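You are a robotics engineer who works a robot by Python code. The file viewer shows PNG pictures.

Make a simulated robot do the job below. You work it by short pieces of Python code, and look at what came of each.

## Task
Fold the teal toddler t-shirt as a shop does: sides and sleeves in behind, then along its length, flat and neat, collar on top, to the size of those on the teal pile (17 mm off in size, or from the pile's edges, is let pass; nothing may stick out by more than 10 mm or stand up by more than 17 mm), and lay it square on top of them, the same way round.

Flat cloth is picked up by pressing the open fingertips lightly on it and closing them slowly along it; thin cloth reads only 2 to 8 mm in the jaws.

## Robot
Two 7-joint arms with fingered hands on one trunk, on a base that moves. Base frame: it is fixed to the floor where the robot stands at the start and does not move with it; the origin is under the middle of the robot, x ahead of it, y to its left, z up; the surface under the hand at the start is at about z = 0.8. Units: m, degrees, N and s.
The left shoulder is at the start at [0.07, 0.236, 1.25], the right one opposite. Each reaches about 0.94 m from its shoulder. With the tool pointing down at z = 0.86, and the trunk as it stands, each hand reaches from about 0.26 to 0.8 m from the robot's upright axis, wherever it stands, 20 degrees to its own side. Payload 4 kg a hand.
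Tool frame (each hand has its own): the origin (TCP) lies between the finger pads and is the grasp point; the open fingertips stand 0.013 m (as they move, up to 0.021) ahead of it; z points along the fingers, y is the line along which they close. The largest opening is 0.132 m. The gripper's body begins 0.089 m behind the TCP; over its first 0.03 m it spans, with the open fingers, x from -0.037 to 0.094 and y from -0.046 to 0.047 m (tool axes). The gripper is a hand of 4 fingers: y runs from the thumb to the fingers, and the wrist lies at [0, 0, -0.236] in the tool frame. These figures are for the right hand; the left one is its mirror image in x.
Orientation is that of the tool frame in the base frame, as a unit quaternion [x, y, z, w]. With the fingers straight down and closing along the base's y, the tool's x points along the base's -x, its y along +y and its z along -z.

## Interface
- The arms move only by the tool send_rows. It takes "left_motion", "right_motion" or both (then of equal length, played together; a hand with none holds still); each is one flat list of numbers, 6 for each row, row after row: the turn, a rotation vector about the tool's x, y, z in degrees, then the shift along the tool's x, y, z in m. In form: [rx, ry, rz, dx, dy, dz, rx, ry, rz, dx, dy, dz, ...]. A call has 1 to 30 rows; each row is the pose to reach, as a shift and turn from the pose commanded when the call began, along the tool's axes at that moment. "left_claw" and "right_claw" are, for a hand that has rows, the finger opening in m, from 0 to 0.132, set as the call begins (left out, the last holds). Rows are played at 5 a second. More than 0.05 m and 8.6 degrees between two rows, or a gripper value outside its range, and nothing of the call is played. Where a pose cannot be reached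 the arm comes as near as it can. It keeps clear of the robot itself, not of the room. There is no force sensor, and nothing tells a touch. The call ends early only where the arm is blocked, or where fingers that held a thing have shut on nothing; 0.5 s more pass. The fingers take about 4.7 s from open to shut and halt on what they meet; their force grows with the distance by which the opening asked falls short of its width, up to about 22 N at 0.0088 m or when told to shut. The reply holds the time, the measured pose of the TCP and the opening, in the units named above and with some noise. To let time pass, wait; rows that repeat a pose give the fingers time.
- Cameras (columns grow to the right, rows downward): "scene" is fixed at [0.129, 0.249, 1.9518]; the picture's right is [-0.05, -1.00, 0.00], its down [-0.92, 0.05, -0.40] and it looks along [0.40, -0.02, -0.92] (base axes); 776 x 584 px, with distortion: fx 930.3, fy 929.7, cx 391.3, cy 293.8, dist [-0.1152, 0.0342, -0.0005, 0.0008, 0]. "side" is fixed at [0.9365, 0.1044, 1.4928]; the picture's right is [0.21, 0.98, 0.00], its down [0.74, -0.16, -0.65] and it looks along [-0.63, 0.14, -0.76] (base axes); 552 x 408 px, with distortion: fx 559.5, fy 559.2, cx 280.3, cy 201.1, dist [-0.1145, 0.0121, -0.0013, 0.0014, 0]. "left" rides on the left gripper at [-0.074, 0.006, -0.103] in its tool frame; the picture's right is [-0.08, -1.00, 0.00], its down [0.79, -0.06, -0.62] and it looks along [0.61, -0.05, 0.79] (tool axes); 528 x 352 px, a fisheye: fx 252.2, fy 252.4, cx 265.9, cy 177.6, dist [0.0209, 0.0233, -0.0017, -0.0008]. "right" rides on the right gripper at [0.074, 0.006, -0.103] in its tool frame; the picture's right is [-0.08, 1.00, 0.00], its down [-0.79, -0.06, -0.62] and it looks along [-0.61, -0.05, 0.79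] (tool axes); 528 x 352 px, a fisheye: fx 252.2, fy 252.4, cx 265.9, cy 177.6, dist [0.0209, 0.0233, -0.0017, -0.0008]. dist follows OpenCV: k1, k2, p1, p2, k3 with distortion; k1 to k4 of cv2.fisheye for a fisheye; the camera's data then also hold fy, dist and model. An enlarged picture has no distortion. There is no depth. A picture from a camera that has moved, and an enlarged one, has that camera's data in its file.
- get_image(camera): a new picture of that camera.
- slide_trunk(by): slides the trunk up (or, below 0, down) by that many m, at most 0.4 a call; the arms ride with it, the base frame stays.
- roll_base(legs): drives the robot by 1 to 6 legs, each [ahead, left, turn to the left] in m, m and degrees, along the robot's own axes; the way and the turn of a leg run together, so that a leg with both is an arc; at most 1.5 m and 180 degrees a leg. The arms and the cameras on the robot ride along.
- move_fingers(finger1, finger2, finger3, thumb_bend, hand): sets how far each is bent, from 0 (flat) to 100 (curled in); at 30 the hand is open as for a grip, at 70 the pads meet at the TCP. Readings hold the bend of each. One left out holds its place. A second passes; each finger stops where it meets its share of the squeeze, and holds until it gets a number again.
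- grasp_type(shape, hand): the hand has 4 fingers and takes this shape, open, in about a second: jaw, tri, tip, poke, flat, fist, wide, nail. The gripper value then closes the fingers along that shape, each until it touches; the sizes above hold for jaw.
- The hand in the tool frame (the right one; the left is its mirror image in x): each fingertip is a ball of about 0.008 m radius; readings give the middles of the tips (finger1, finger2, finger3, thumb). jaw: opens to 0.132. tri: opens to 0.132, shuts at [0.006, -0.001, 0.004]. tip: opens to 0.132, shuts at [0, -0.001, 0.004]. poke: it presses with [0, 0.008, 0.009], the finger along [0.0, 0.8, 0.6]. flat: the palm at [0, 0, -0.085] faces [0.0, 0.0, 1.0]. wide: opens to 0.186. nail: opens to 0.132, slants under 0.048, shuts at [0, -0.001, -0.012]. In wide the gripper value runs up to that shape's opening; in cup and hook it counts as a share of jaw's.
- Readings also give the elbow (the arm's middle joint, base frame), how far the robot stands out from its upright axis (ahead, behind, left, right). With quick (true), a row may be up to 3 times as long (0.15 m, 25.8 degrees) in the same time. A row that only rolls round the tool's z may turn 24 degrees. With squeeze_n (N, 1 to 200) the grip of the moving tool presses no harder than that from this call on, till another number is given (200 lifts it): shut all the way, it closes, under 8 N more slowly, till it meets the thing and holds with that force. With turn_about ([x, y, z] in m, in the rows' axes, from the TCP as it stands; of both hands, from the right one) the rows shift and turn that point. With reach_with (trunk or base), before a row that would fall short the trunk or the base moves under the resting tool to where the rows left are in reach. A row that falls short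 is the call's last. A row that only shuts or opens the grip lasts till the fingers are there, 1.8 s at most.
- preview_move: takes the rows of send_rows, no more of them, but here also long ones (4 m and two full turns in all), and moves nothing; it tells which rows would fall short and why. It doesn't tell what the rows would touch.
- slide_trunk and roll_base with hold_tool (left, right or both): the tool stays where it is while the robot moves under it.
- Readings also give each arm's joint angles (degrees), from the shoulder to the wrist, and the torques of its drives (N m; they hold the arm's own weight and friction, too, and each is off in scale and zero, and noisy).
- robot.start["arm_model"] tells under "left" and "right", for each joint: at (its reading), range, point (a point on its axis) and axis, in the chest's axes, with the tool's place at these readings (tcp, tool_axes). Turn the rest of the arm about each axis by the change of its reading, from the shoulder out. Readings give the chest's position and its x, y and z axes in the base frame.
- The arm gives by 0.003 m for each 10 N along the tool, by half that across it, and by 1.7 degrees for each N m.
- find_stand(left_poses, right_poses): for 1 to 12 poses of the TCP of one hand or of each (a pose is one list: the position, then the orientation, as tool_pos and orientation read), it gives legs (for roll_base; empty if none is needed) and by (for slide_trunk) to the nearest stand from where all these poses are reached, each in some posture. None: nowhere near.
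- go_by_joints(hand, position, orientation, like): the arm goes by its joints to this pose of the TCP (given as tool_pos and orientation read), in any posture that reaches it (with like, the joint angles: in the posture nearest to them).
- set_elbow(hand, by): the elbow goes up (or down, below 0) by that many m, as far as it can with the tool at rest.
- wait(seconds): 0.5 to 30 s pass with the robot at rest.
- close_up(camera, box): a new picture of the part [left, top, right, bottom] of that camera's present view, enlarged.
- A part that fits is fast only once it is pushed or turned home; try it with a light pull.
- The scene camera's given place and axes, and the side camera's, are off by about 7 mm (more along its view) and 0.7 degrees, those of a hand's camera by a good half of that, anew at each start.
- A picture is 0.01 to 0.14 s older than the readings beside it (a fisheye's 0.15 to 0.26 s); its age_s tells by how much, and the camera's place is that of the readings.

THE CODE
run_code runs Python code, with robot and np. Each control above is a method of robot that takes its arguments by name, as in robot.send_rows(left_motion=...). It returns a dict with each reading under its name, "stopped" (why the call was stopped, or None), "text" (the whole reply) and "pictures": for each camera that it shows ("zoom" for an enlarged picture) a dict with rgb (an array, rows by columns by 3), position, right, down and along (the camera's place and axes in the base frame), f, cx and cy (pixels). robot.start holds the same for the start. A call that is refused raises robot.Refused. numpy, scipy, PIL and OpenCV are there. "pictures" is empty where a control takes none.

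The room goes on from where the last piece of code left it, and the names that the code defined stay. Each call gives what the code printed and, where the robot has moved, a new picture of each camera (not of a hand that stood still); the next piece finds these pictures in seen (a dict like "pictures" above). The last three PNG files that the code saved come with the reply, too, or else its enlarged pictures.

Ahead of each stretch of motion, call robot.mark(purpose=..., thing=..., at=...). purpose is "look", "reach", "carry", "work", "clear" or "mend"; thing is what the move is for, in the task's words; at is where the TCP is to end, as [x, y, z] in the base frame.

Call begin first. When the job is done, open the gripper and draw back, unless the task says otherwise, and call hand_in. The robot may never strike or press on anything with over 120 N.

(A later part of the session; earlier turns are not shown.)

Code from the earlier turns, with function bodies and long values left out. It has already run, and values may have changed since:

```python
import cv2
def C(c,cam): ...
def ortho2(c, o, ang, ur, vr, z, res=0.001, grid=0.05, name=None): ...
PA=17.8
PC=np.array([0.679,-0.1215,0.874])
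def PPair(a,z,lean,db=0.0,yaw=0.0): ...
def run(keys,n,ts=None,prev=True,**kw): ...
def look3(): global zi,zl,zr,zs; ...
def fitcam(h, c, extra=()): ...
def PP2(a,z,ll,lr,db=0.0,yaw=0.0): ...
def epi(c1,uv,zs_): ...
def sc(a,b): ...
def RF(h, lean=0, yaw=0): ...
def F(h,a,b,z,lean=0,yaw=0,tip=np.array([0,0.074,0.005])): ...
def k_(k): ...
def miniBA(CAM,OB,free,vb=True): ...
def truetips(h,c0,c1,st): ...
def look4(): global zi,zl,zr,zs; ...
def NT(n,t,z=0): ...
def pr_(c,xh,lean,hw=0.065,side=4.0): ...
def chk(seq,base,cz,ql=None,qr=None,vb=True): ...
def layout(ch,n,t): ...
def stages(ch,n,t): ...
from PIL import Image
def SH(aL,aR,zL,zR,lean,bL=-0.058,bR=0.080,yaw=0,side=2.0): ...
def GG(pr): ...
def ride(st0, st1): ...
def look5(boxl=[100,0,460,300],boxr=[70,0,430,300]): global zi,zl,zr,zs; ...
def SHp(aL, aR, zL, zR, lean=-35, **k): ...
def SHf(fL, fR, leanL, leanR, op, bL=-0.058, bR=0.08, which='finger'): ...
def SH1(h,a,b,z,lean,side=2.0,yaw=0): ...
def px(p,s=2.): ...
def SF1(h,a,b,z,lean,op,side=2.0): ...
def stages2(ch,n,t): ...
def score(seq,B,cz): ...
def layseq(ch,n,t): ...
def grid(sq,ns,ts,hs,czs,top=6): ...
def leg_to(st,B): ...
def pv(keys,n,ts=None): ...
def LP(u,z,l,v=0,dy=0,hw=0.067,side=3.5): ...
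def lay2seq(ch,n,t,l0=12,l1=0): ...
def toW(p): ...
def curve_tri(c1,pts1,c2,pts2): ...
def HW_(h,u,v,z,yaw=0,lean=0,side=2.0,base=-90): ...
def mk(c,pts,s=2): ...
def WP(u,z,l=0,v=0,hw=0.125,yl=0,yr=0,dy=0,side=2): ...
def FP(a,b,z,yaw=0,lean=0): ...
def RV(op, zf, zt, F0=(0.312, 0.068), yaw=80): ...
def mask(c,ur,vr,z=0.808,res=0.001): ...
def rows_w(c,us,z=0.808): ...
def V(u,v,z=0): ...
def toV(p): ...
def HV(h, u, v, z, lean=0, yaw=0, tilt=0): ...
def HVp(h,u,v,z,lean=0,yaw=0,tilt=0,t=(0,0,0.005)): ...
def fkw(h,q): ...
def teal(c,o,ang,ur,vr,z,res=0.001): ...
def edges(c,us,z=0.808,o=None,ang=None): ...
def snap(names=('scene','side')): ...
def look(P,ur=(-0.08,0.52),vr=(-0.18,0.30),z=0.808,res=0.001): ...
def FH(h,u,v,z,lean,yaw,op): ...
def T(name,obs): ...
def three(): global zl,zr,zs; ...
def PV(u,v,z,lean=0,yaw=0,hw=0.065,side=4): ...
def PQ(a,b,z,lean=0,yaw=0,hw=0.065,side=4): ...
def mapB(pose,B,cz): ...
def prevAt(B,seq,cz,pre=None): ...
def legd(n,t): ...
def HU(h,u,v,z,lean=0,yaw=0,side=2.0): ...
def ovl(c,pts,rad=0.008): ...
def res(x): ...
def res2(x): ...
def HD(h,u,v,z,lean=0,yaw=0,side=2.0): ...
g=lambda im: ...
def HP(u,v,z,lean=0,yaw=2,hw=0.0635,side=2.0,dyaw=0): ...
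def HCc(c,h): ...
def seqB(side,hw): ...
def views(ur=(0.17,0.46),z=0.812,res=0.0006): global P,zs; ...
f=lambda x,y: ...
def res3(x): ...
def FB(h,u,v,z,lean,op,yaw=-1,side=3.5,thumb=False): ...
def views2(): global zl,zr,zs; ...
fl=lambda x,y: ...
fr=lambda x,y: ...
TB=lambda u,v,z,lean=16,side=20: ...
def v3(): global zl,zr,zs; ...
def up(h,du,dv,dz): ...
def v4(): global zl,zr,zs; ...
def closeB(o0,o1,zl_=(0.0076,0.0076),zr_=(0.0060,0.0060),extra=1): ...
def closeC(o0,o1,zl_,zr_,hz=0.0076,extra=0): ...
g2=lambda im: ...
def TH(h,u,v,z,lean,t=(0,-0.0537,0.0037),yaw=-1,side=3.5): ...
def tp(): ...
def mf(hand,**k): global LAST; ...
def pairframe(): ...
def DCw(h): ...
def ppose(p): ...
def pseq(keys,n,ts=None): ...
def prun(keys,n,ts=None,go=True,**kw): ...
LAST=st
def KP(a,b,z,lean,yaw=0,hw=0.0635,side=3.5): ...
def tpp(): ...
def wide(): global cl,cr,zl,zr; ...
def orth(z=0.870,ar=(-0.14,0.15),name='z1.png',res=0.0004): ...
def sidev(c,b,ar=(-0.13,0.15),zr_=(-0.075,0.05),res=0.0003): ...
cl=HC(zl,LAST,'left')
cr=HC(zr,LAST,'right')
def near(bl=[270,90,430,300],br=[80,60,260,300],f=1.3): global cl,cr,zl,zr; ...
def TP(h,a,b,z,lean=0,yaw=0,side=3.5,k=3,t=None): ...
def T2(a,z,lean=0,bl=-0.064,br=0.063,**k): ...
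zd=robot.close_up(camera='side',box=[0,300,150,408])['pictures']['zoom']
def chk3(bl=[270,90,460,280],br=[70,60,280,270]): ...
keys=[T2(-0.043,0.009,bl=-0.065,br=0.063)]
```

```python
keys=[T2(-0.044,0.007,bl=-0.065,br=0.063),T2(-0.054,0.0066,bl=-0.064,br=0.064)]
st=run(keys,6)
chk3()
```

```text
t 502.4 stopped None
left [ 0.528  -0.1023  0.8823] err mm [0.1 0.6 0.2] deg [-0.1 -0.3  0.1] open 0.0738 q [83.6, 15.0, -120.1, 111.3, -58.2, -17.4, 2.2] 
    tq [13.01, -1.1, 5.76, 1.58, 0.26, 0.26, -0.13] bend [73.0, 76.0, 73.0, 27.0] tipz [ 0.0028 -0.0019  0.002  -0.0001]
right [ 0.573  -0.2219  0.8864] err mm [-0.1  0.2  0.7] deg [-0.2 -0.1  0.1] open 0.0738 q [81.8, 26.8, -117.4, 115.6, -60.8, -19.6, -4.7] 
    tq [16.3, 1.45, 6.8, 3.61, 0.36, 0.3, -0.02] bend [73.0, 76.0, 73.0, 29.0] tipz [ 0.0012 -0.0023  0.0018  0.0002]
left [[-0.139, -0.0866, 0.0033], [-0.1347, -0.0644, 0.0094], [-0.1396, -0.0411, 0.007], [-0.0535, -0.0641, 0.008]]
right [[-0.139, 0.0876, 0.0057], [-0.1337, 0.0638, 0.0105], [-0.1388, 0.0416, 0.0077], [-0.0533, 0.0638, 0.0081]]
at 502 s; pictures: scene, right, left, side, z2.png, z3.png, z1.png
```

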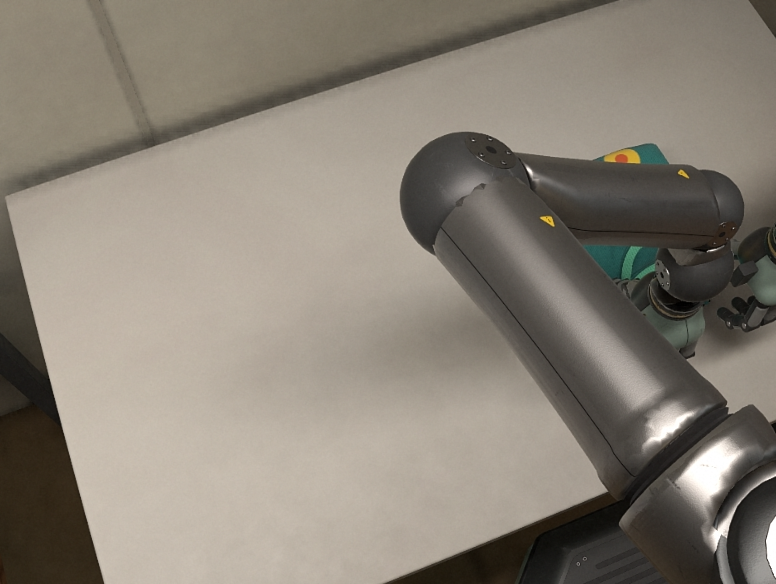

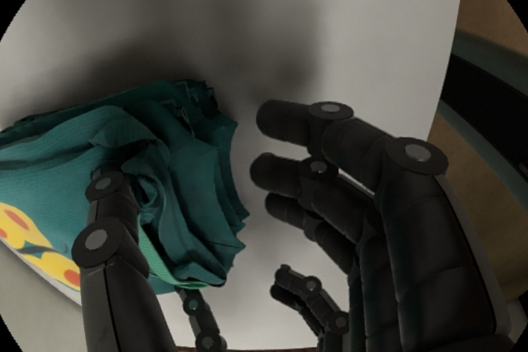

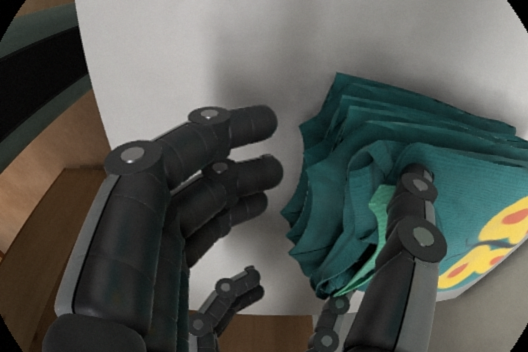

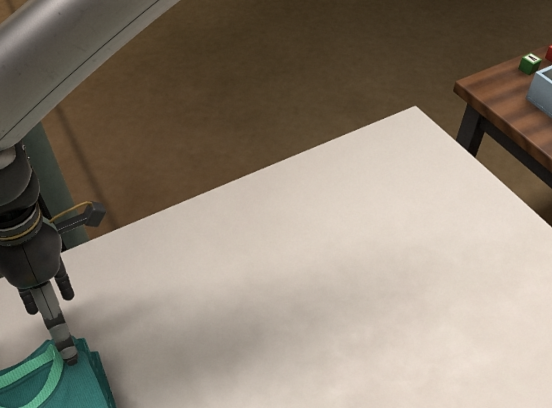

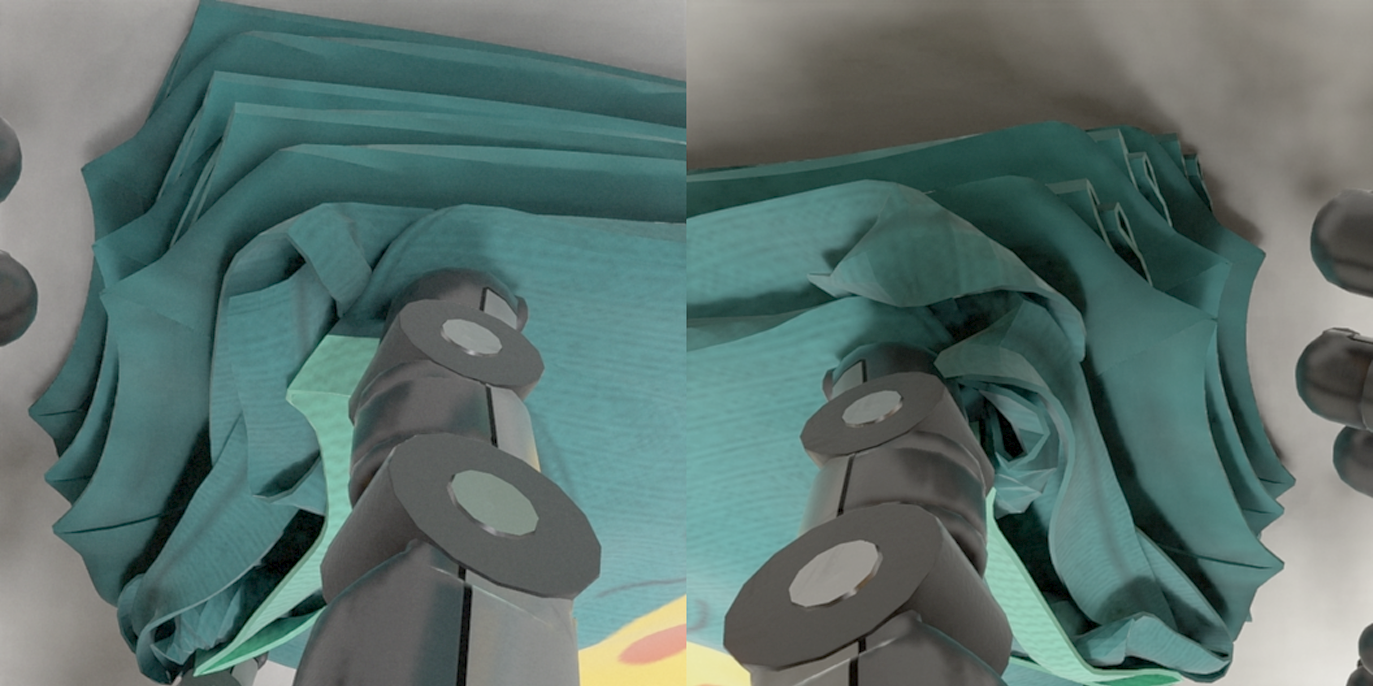

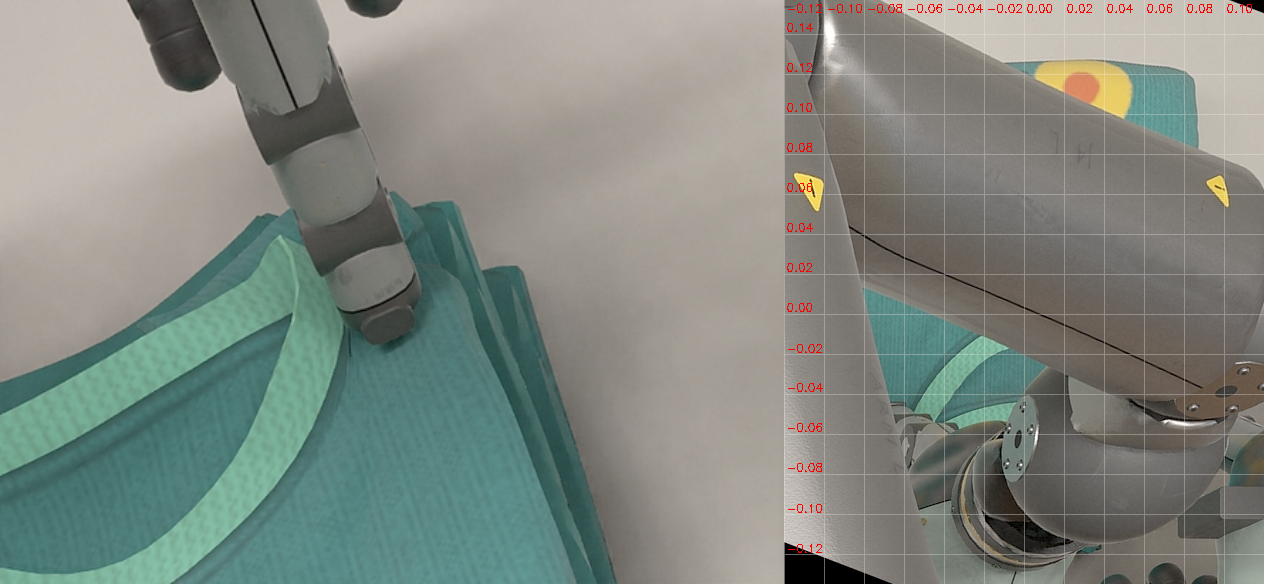

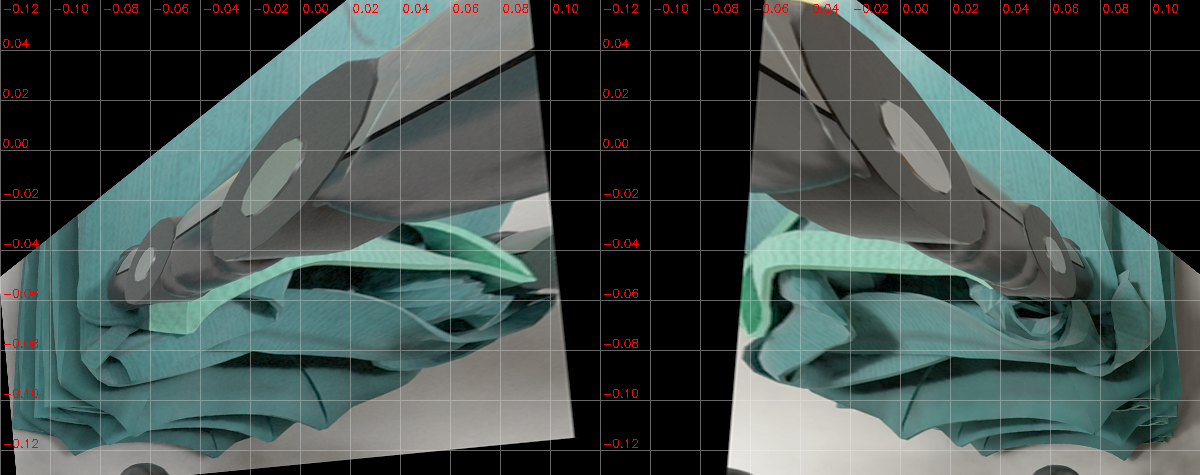

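```python
keys=[T2(-0.071,0.0068,bl=-0.063,br=0.065)]
st=run(keys,7)
chk3([290,90,480,280],[50,60,260,270])
```

```text
t 504.3 stopped None
left [ 0.5118 -0.1077  0.8818] err mm [0.2 0.8 0.4] deg [-0.2 -0.2  0.1] open 0.0738 q [83.0, 14.7, -120.2, 113.7, -58.8, -19.3, 4.5] 
    tq [13.52, -1.13, 5.72, 1.65, 0.33, 0.15, -0.12] bend [73.0, 76.0, 73.0, 27.0] tipz [ 0.0028 -0.0019  0.002  -0.0001]
right [ 0.5559 -0.2281  0.8852] err mm [-0.6  0.2  0. ] deg [-0.2  0.1  0.1] open 0.0735 q [81.7, 26.6, -118.6, 118.3, -60.6, -21.4, -2.2] 
    tq [16.17, 0.94, 6.99, 3.94, 0.33, 0.18, 0.02] bend [73.0, 76.0, 73.0, 29.0] tipz [ 0.0012 -0.0023  0.0018  0.0012]
left [[-0.156, -0.0865, 0.0028], [-0.1518, -0.0642, 0.0089], [-0.1567, -0.0409, 0.0065], [-0.0706, -0.0639, 0.0074]]
right [[-0.1572, 0.0883, 0.0045], [-0.1519, 0.0644, 0.0093], [-0.157, 0.0422, 0.0065], [-0.0712, 0.0645, 0.0056]]
at 504 s; pictures: scene, right, left, side, z2.png, z3.png, z1.png
```

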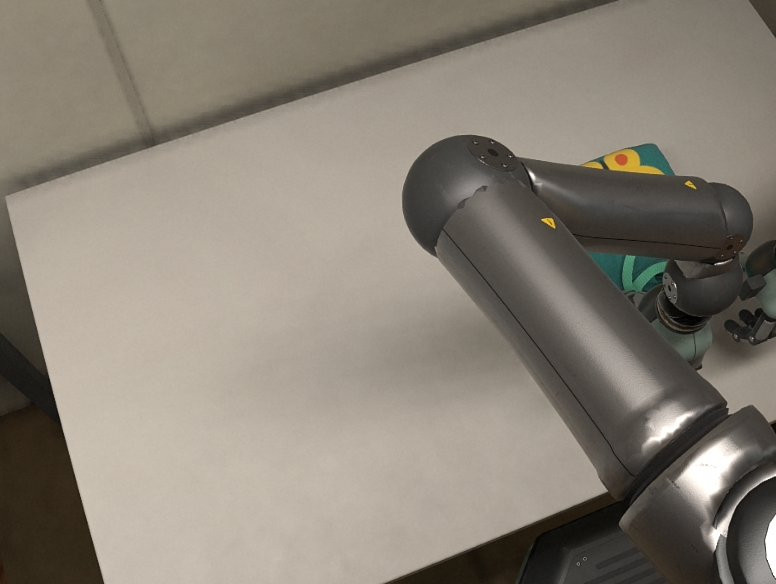

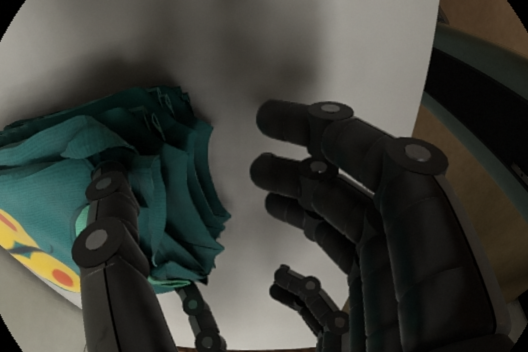

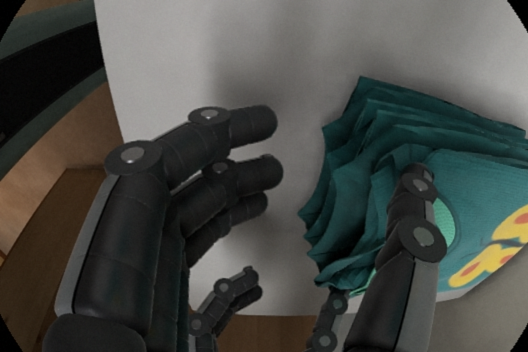

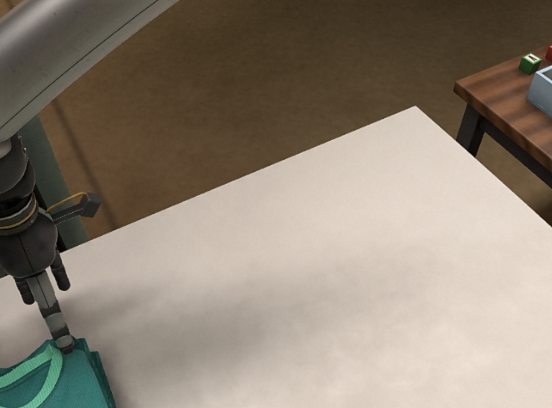

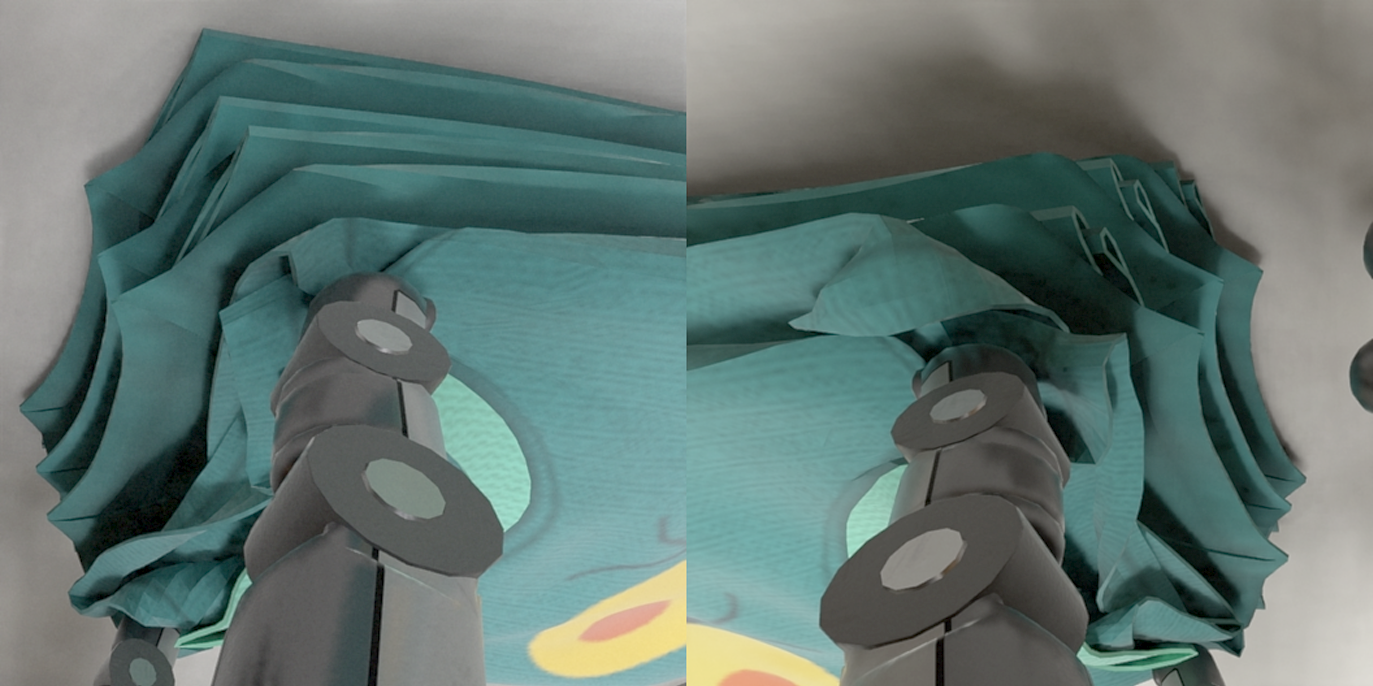

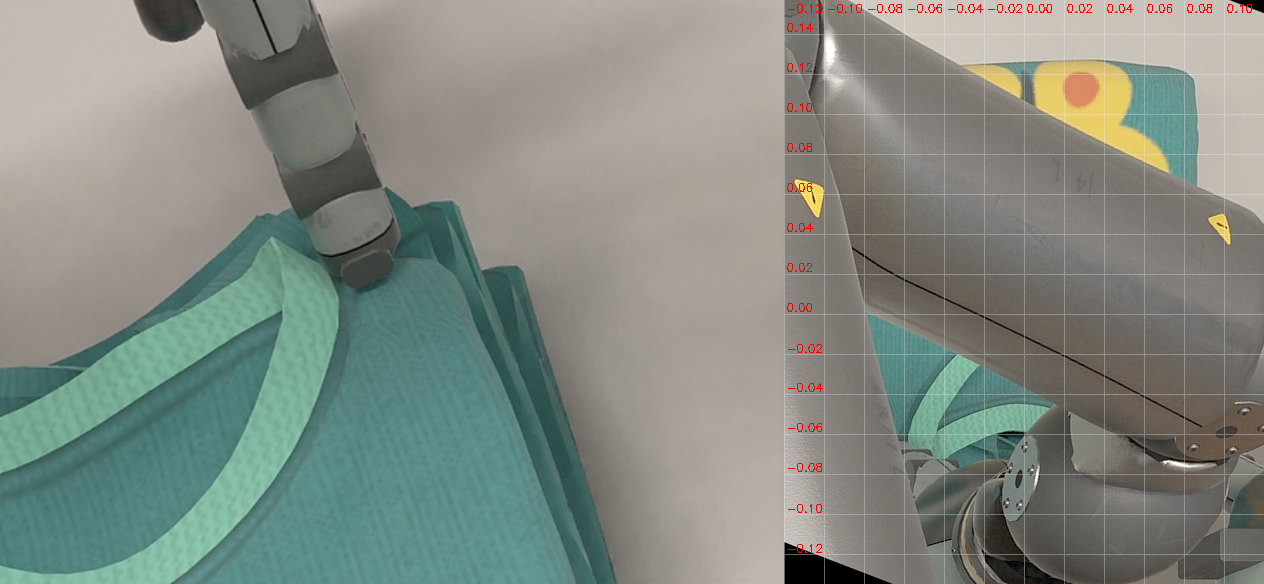

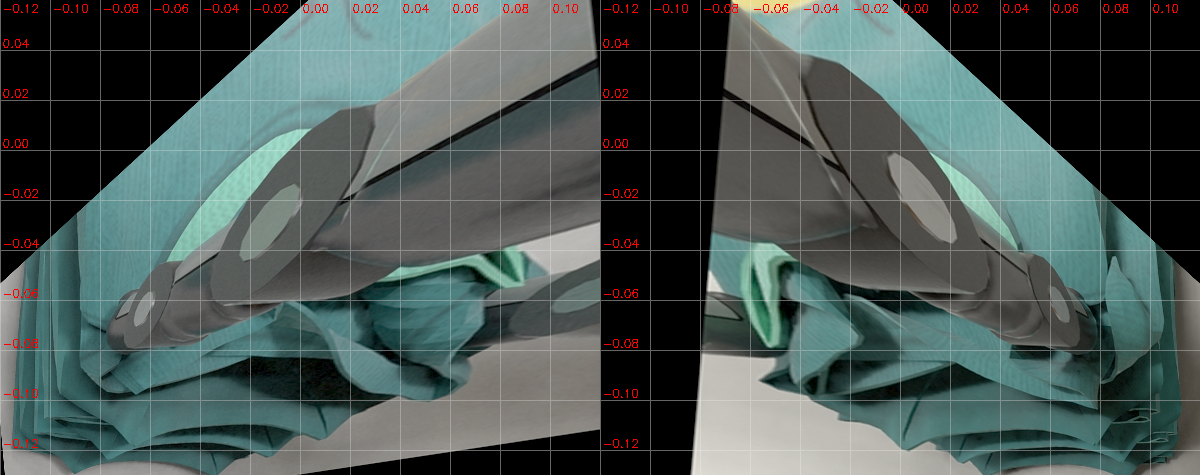

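```python
keys=[T2(-0.074,0.024,bl=-0.063,br=0.065),T2(-0.055,0.046),T2(-0.020,0.040,bl=-0.066,br=0.062)]
robot.mark(purpose='reach',thing='teal t-shirt, shoulders',at=[float(x) for x in keys[-1][1][0]])
st=run(keys,9)
chk3([250,90,440,280],[90,60,300,270])
```

```text
t 506.6 stopped None
left [ 0.559  -0.0898  0.914 ] err mm [-0.3  0.2 -0.6] deg [-0.2 -0.2  0.1] open 0.0735 q [88.0, 16.4, -117.7, 110.1, -60.0, -11.5, 0.3] 
    tq [14.01, -0.73, 5.89, 0.84, 0.36, -0.16, -0.1] bend [73.0, 76.0, 73.0, 28.0] tipz [ 0.0028 -0.0019  0.002   0.0003]
right [ 0.6033 -0.2099  0.9196] err mm [-0.6  0.   0.2] deg [-0.2  0.1  0.1] open 0.0735 q [86.8, 26.9, -115.5, 114.2, -62.8, -13.2, -5.3] 
    tq [16.68, 1.05, 7.46, 3.05, 0.45, -0.02, 0.04] bend [73.0, 76.0, 73.0, 29.0] tipz [ 0.0012 -0.0023  0.0018  0.0012]
left [[-0.1056, -0.0891, 0.035], [-0.1014, -0.0668, 0.0411], [-0.1063, -0.0435, 0.0387], [-0.0195, -0.0665, 0.0392]]
right [[-0.1065, 0.0855, 0.0389], [-0.1012, 0.0616, 0.0437], [-0.1063, 0.0394, 0.0409], [-0.0205, 0.0616, 0.04]]
at 507 s; pictures: scene, right, left, side, z2.png, z3.png, z1.png
```

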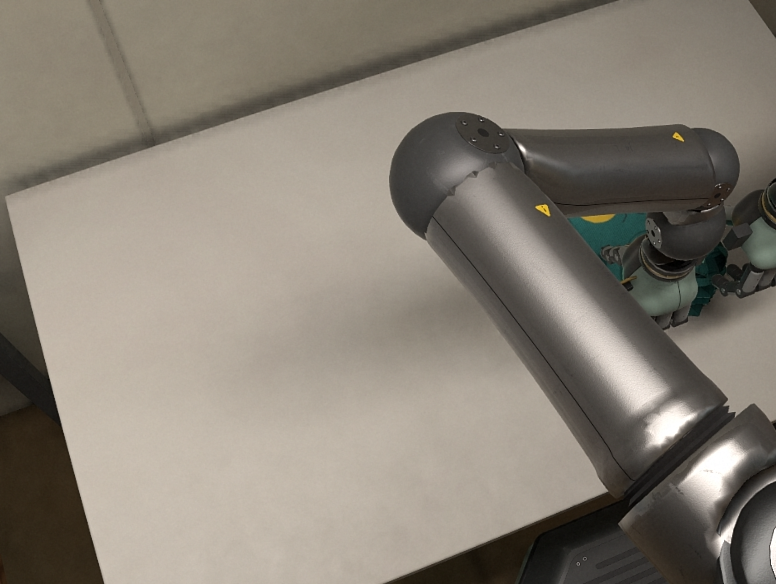

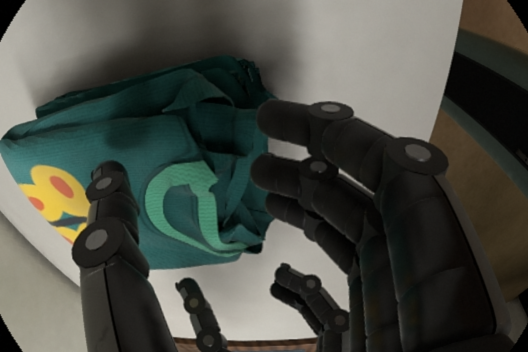

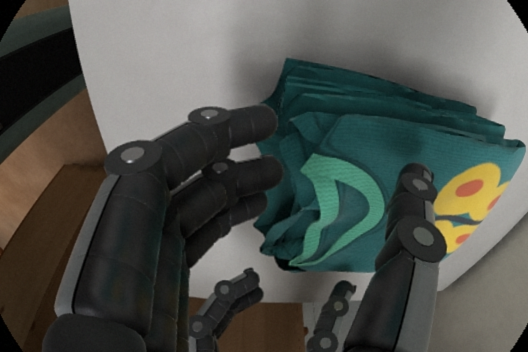

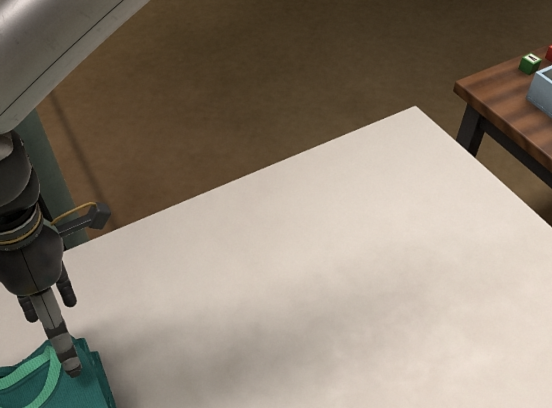

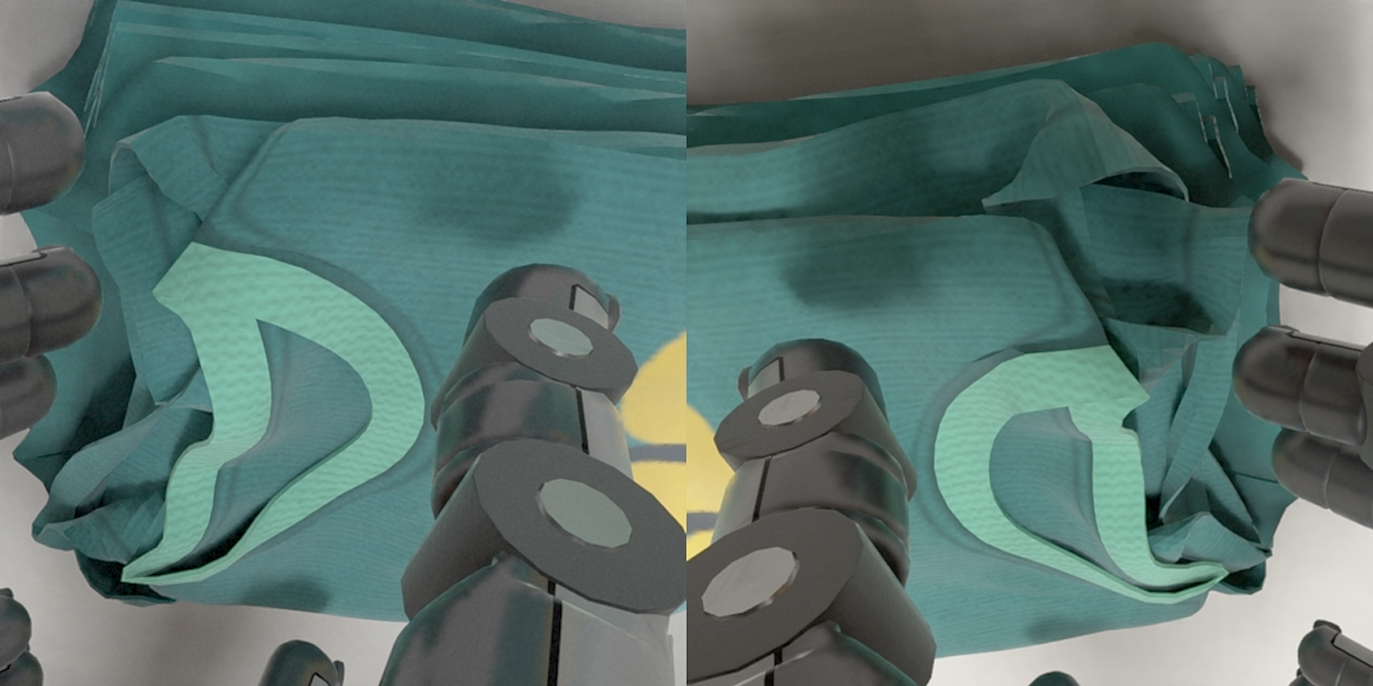

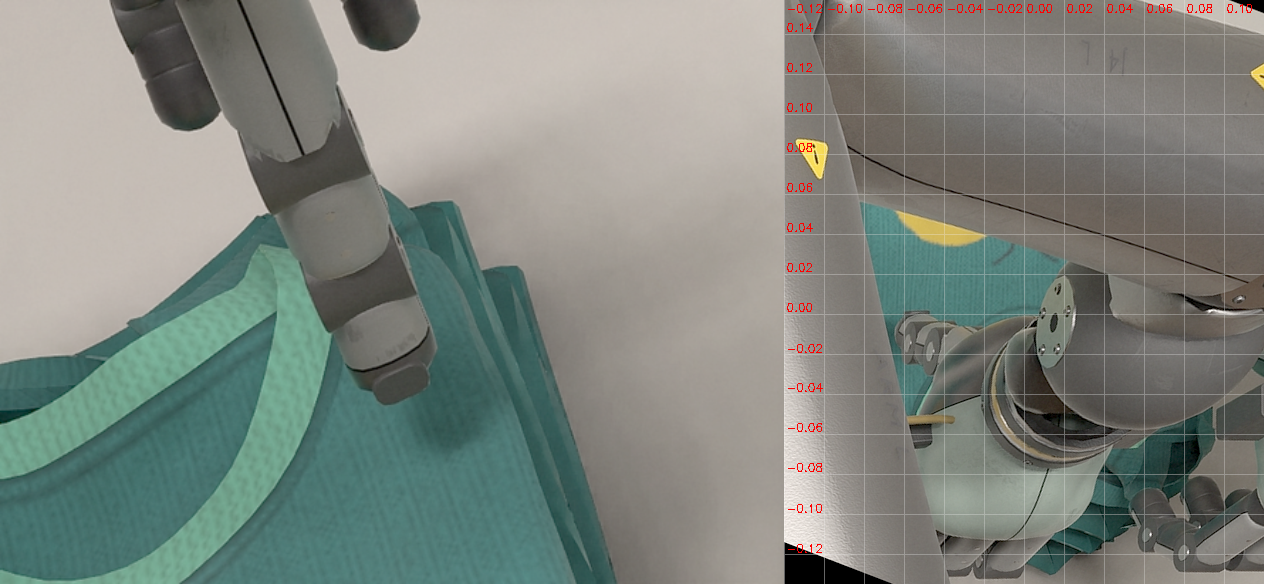

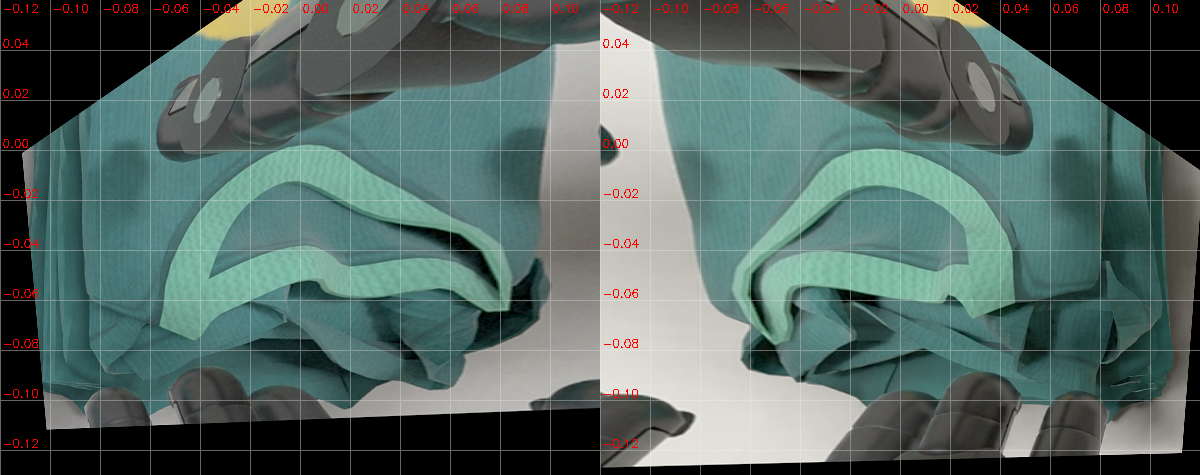

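```python
keys=[T2(-0.016,0.020,bl=-0.066,br=0.062),T2(-0.016,0.004,bl=-0.066,br=0.062)]
robot.mark(purpose='work',thing='teal t-shirt, drawing the collar half forward',at=[float(x) for x in keys[-1][1][0]])
st=run(keys,7)
chk3([250,90,440,280],[90,60,300,270])
```

```text
t 508.6 stopped None
left [ 0.5624 -0.088   0.8798] err mm [-0.   1.   0.8] deg [ 0.  -0.3  0.1] open 0.0744 q [84.2, 15.4, -119.6, 105.5, -57.3, -13.8, -3.2] 
    tq [13.59, -0.79, 5.24, 0.87, 0.08, 0.3, -0.02] bend [73.0, 76.0, 73.0, 27.0] tipz [ 0.0028 -0.0019  0.002  -0.0002]
right [ 0.6071 -0.2083  0.8843] err mm [-0.6  0.4  0.9] deg [-0.1 -0.2  0.1] open 0.0738 q [82.8, 25.8, -117.1, 109.4, -59.7, -15.6, -9.2] 
    tq [16.18, 0.81, 6.88, 3.01, 0.36, 0.13, 0.05] bend [73.0, 76.0, 73.0, 29.0] tipz [ 0.0012 -0.0023  0.0018 -0.0002]
left [[-0.1018, -0.0898, 0.0008], [-0.0976, -0.0675, 0.0069], [-0.1025, -0.0442, 0.0045], [-0.0148, -0.0676, 0.0057]]
right [[-0.1024, 0.0851, 0.0035], [-0.0971, 0.0612, 0.0084], [-0.1022, 0.039, 0.0056], [-0.0163, 0.0614, 0.0065]]
at 509 s; pictures: scene, right, left, side, z2.png, z3.png, z1.png
```

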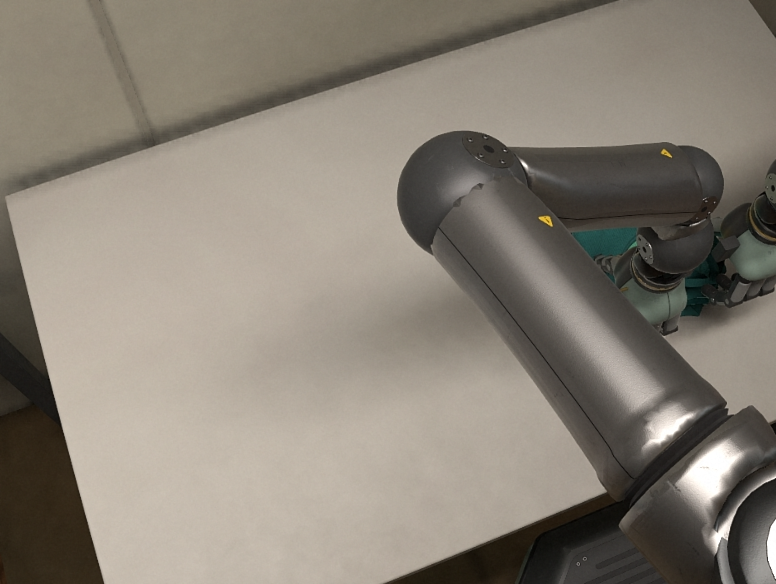

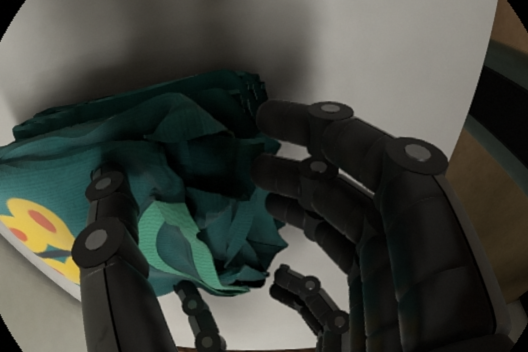

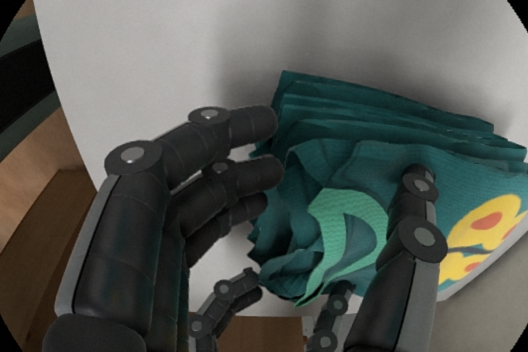

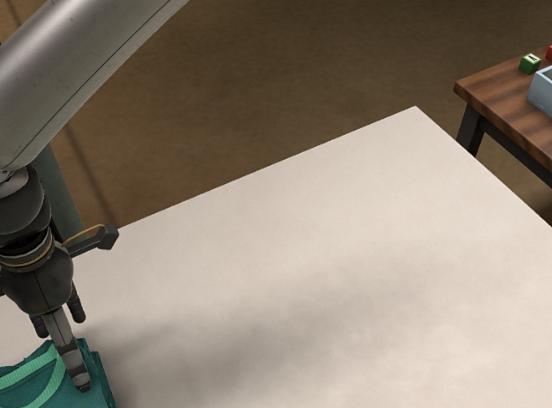

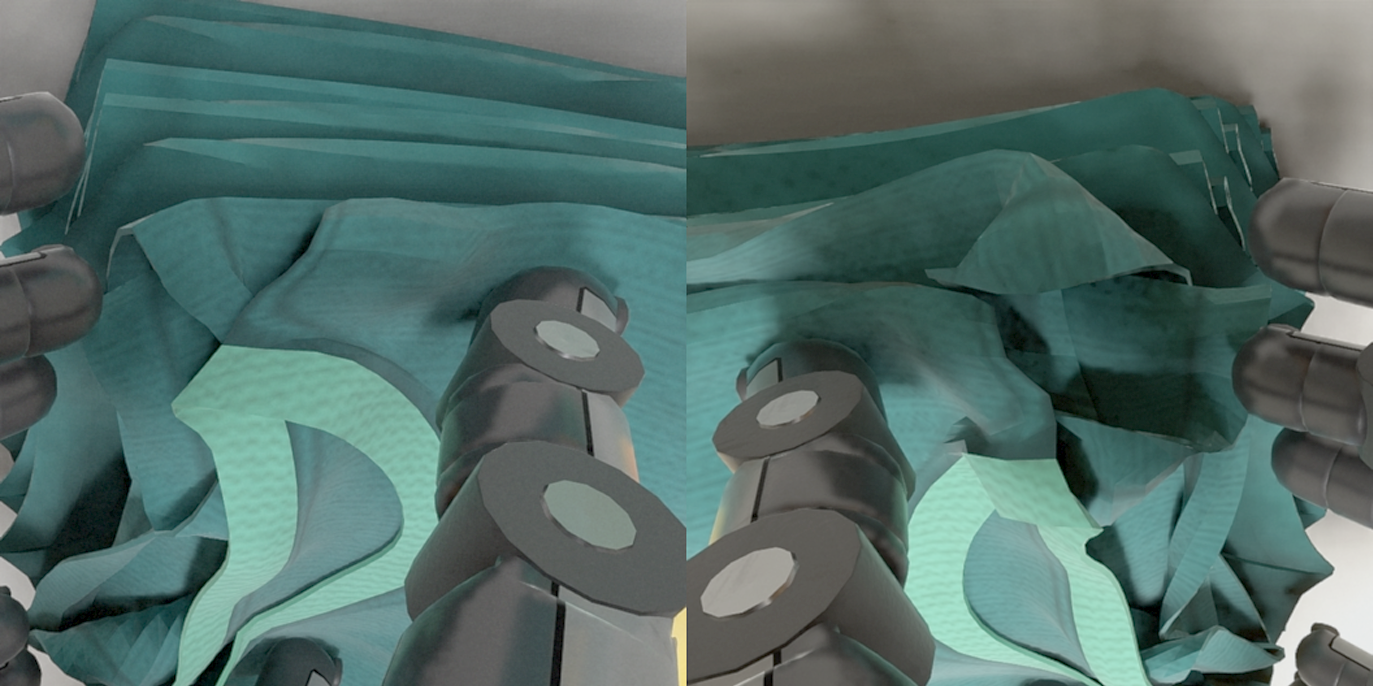

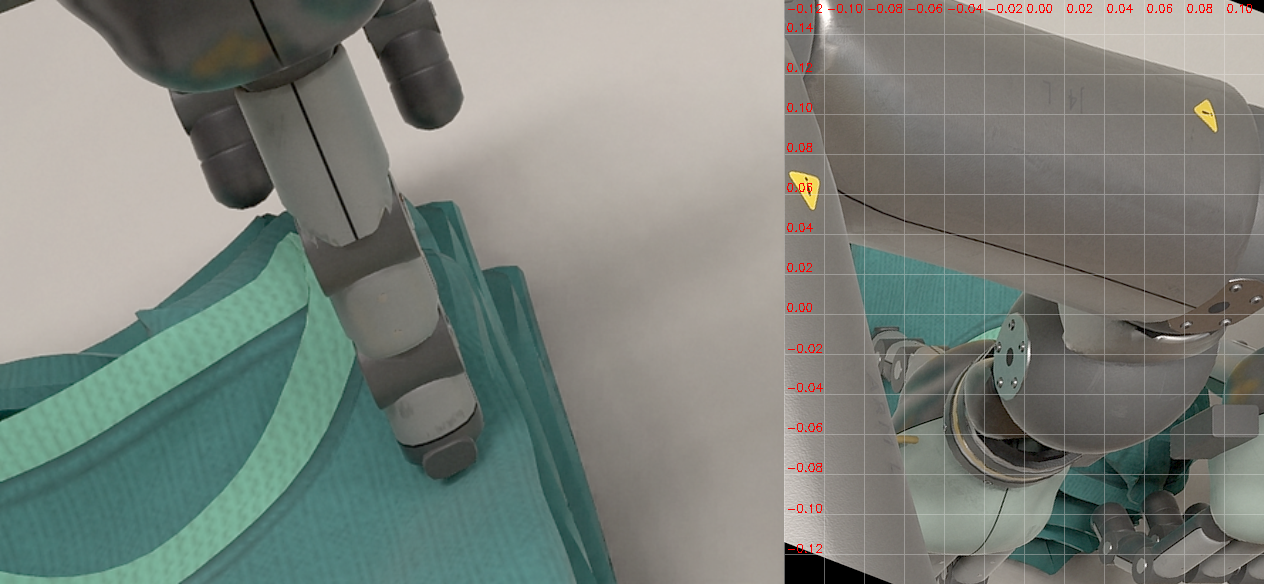

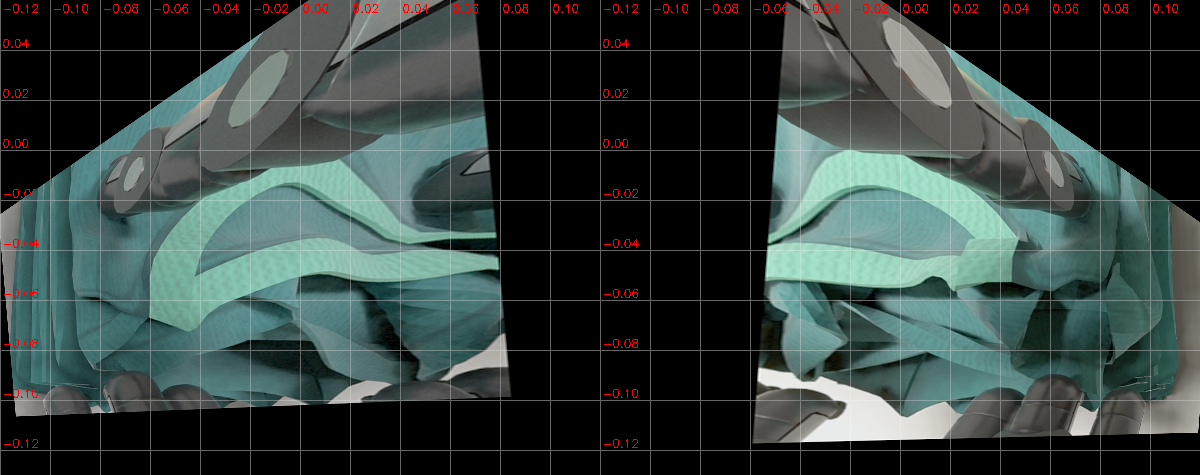

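```python
tL=LAST['left_fingertips'][3];tR=LAST['right_fingertips'][3]
def T3(a,z,lean,bl=-0.066,br=0.062,dar=0,dzr=0): return (TP('left',a,bl,z,lean,t=tL),TP('right',a+dar,br,z+dzr,lean,t=tR))
keys=[T3(-0.0165,0.0042,4,bl=-0.067),T3(-0.030,0.0038,6,bl=-0.0655,br=0.0635,dar=-0.001)]
st=run(keys,8,ts=[0,0.3,1])
chk3([260,90,450,280],[80,60,290,270])
```

```text
t 510.5 stopped None
left [ 0.5497 -0.093   0.8875] err mm [0.8 1.3 0.3] deg [-0.  -0.7  0.3] open 0.0763 q [84.3, 15.9, -118.0, 104.5, -59.0, -7.0, -3.8] 
    tq [12.81, -1.08, 5.44, 1.89, 0.05, 1.02, -0.05] bend [73.0, 76.0, 73.0, 26.0] tipz [ 0.0028 -0.0019  0.002  -0.001 ]
right [ 0.594  -0.2139  0.8913] err mm [-0.1  0.6  0.8] deg [ 0.1 -0.4  0.2] open 0.075 q [83.0, 26.3, -115.8, 108.6, -61.5, -8.9, -9.7] 
    tq [15.75, 1.31, 6.49, 3.25, 0.27, 0.52, 0.06] bend [73.0, 76.0, 73.0, 28.0] tipz [ 0.0012 -0.0023  0.0018  0.0002]
left [[-0.1159, -0.0889, 0.0087], [-0.1111, -0.0666, 0.0145], [-0.1161, -0.0433, 0.0126], [-0.0279, -0.0672, 0.0058]]
right [[-0.1168, 0.0864, 0.0108], [-0.1111, 0.0626, 0.0152], [-0.1164, 0.0404, 0.0129], [-0.03, 0.0634, 0.0047]]
at 511 s; pictures: scene, right, left, side, z2.png, z3.png, z1.png
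```

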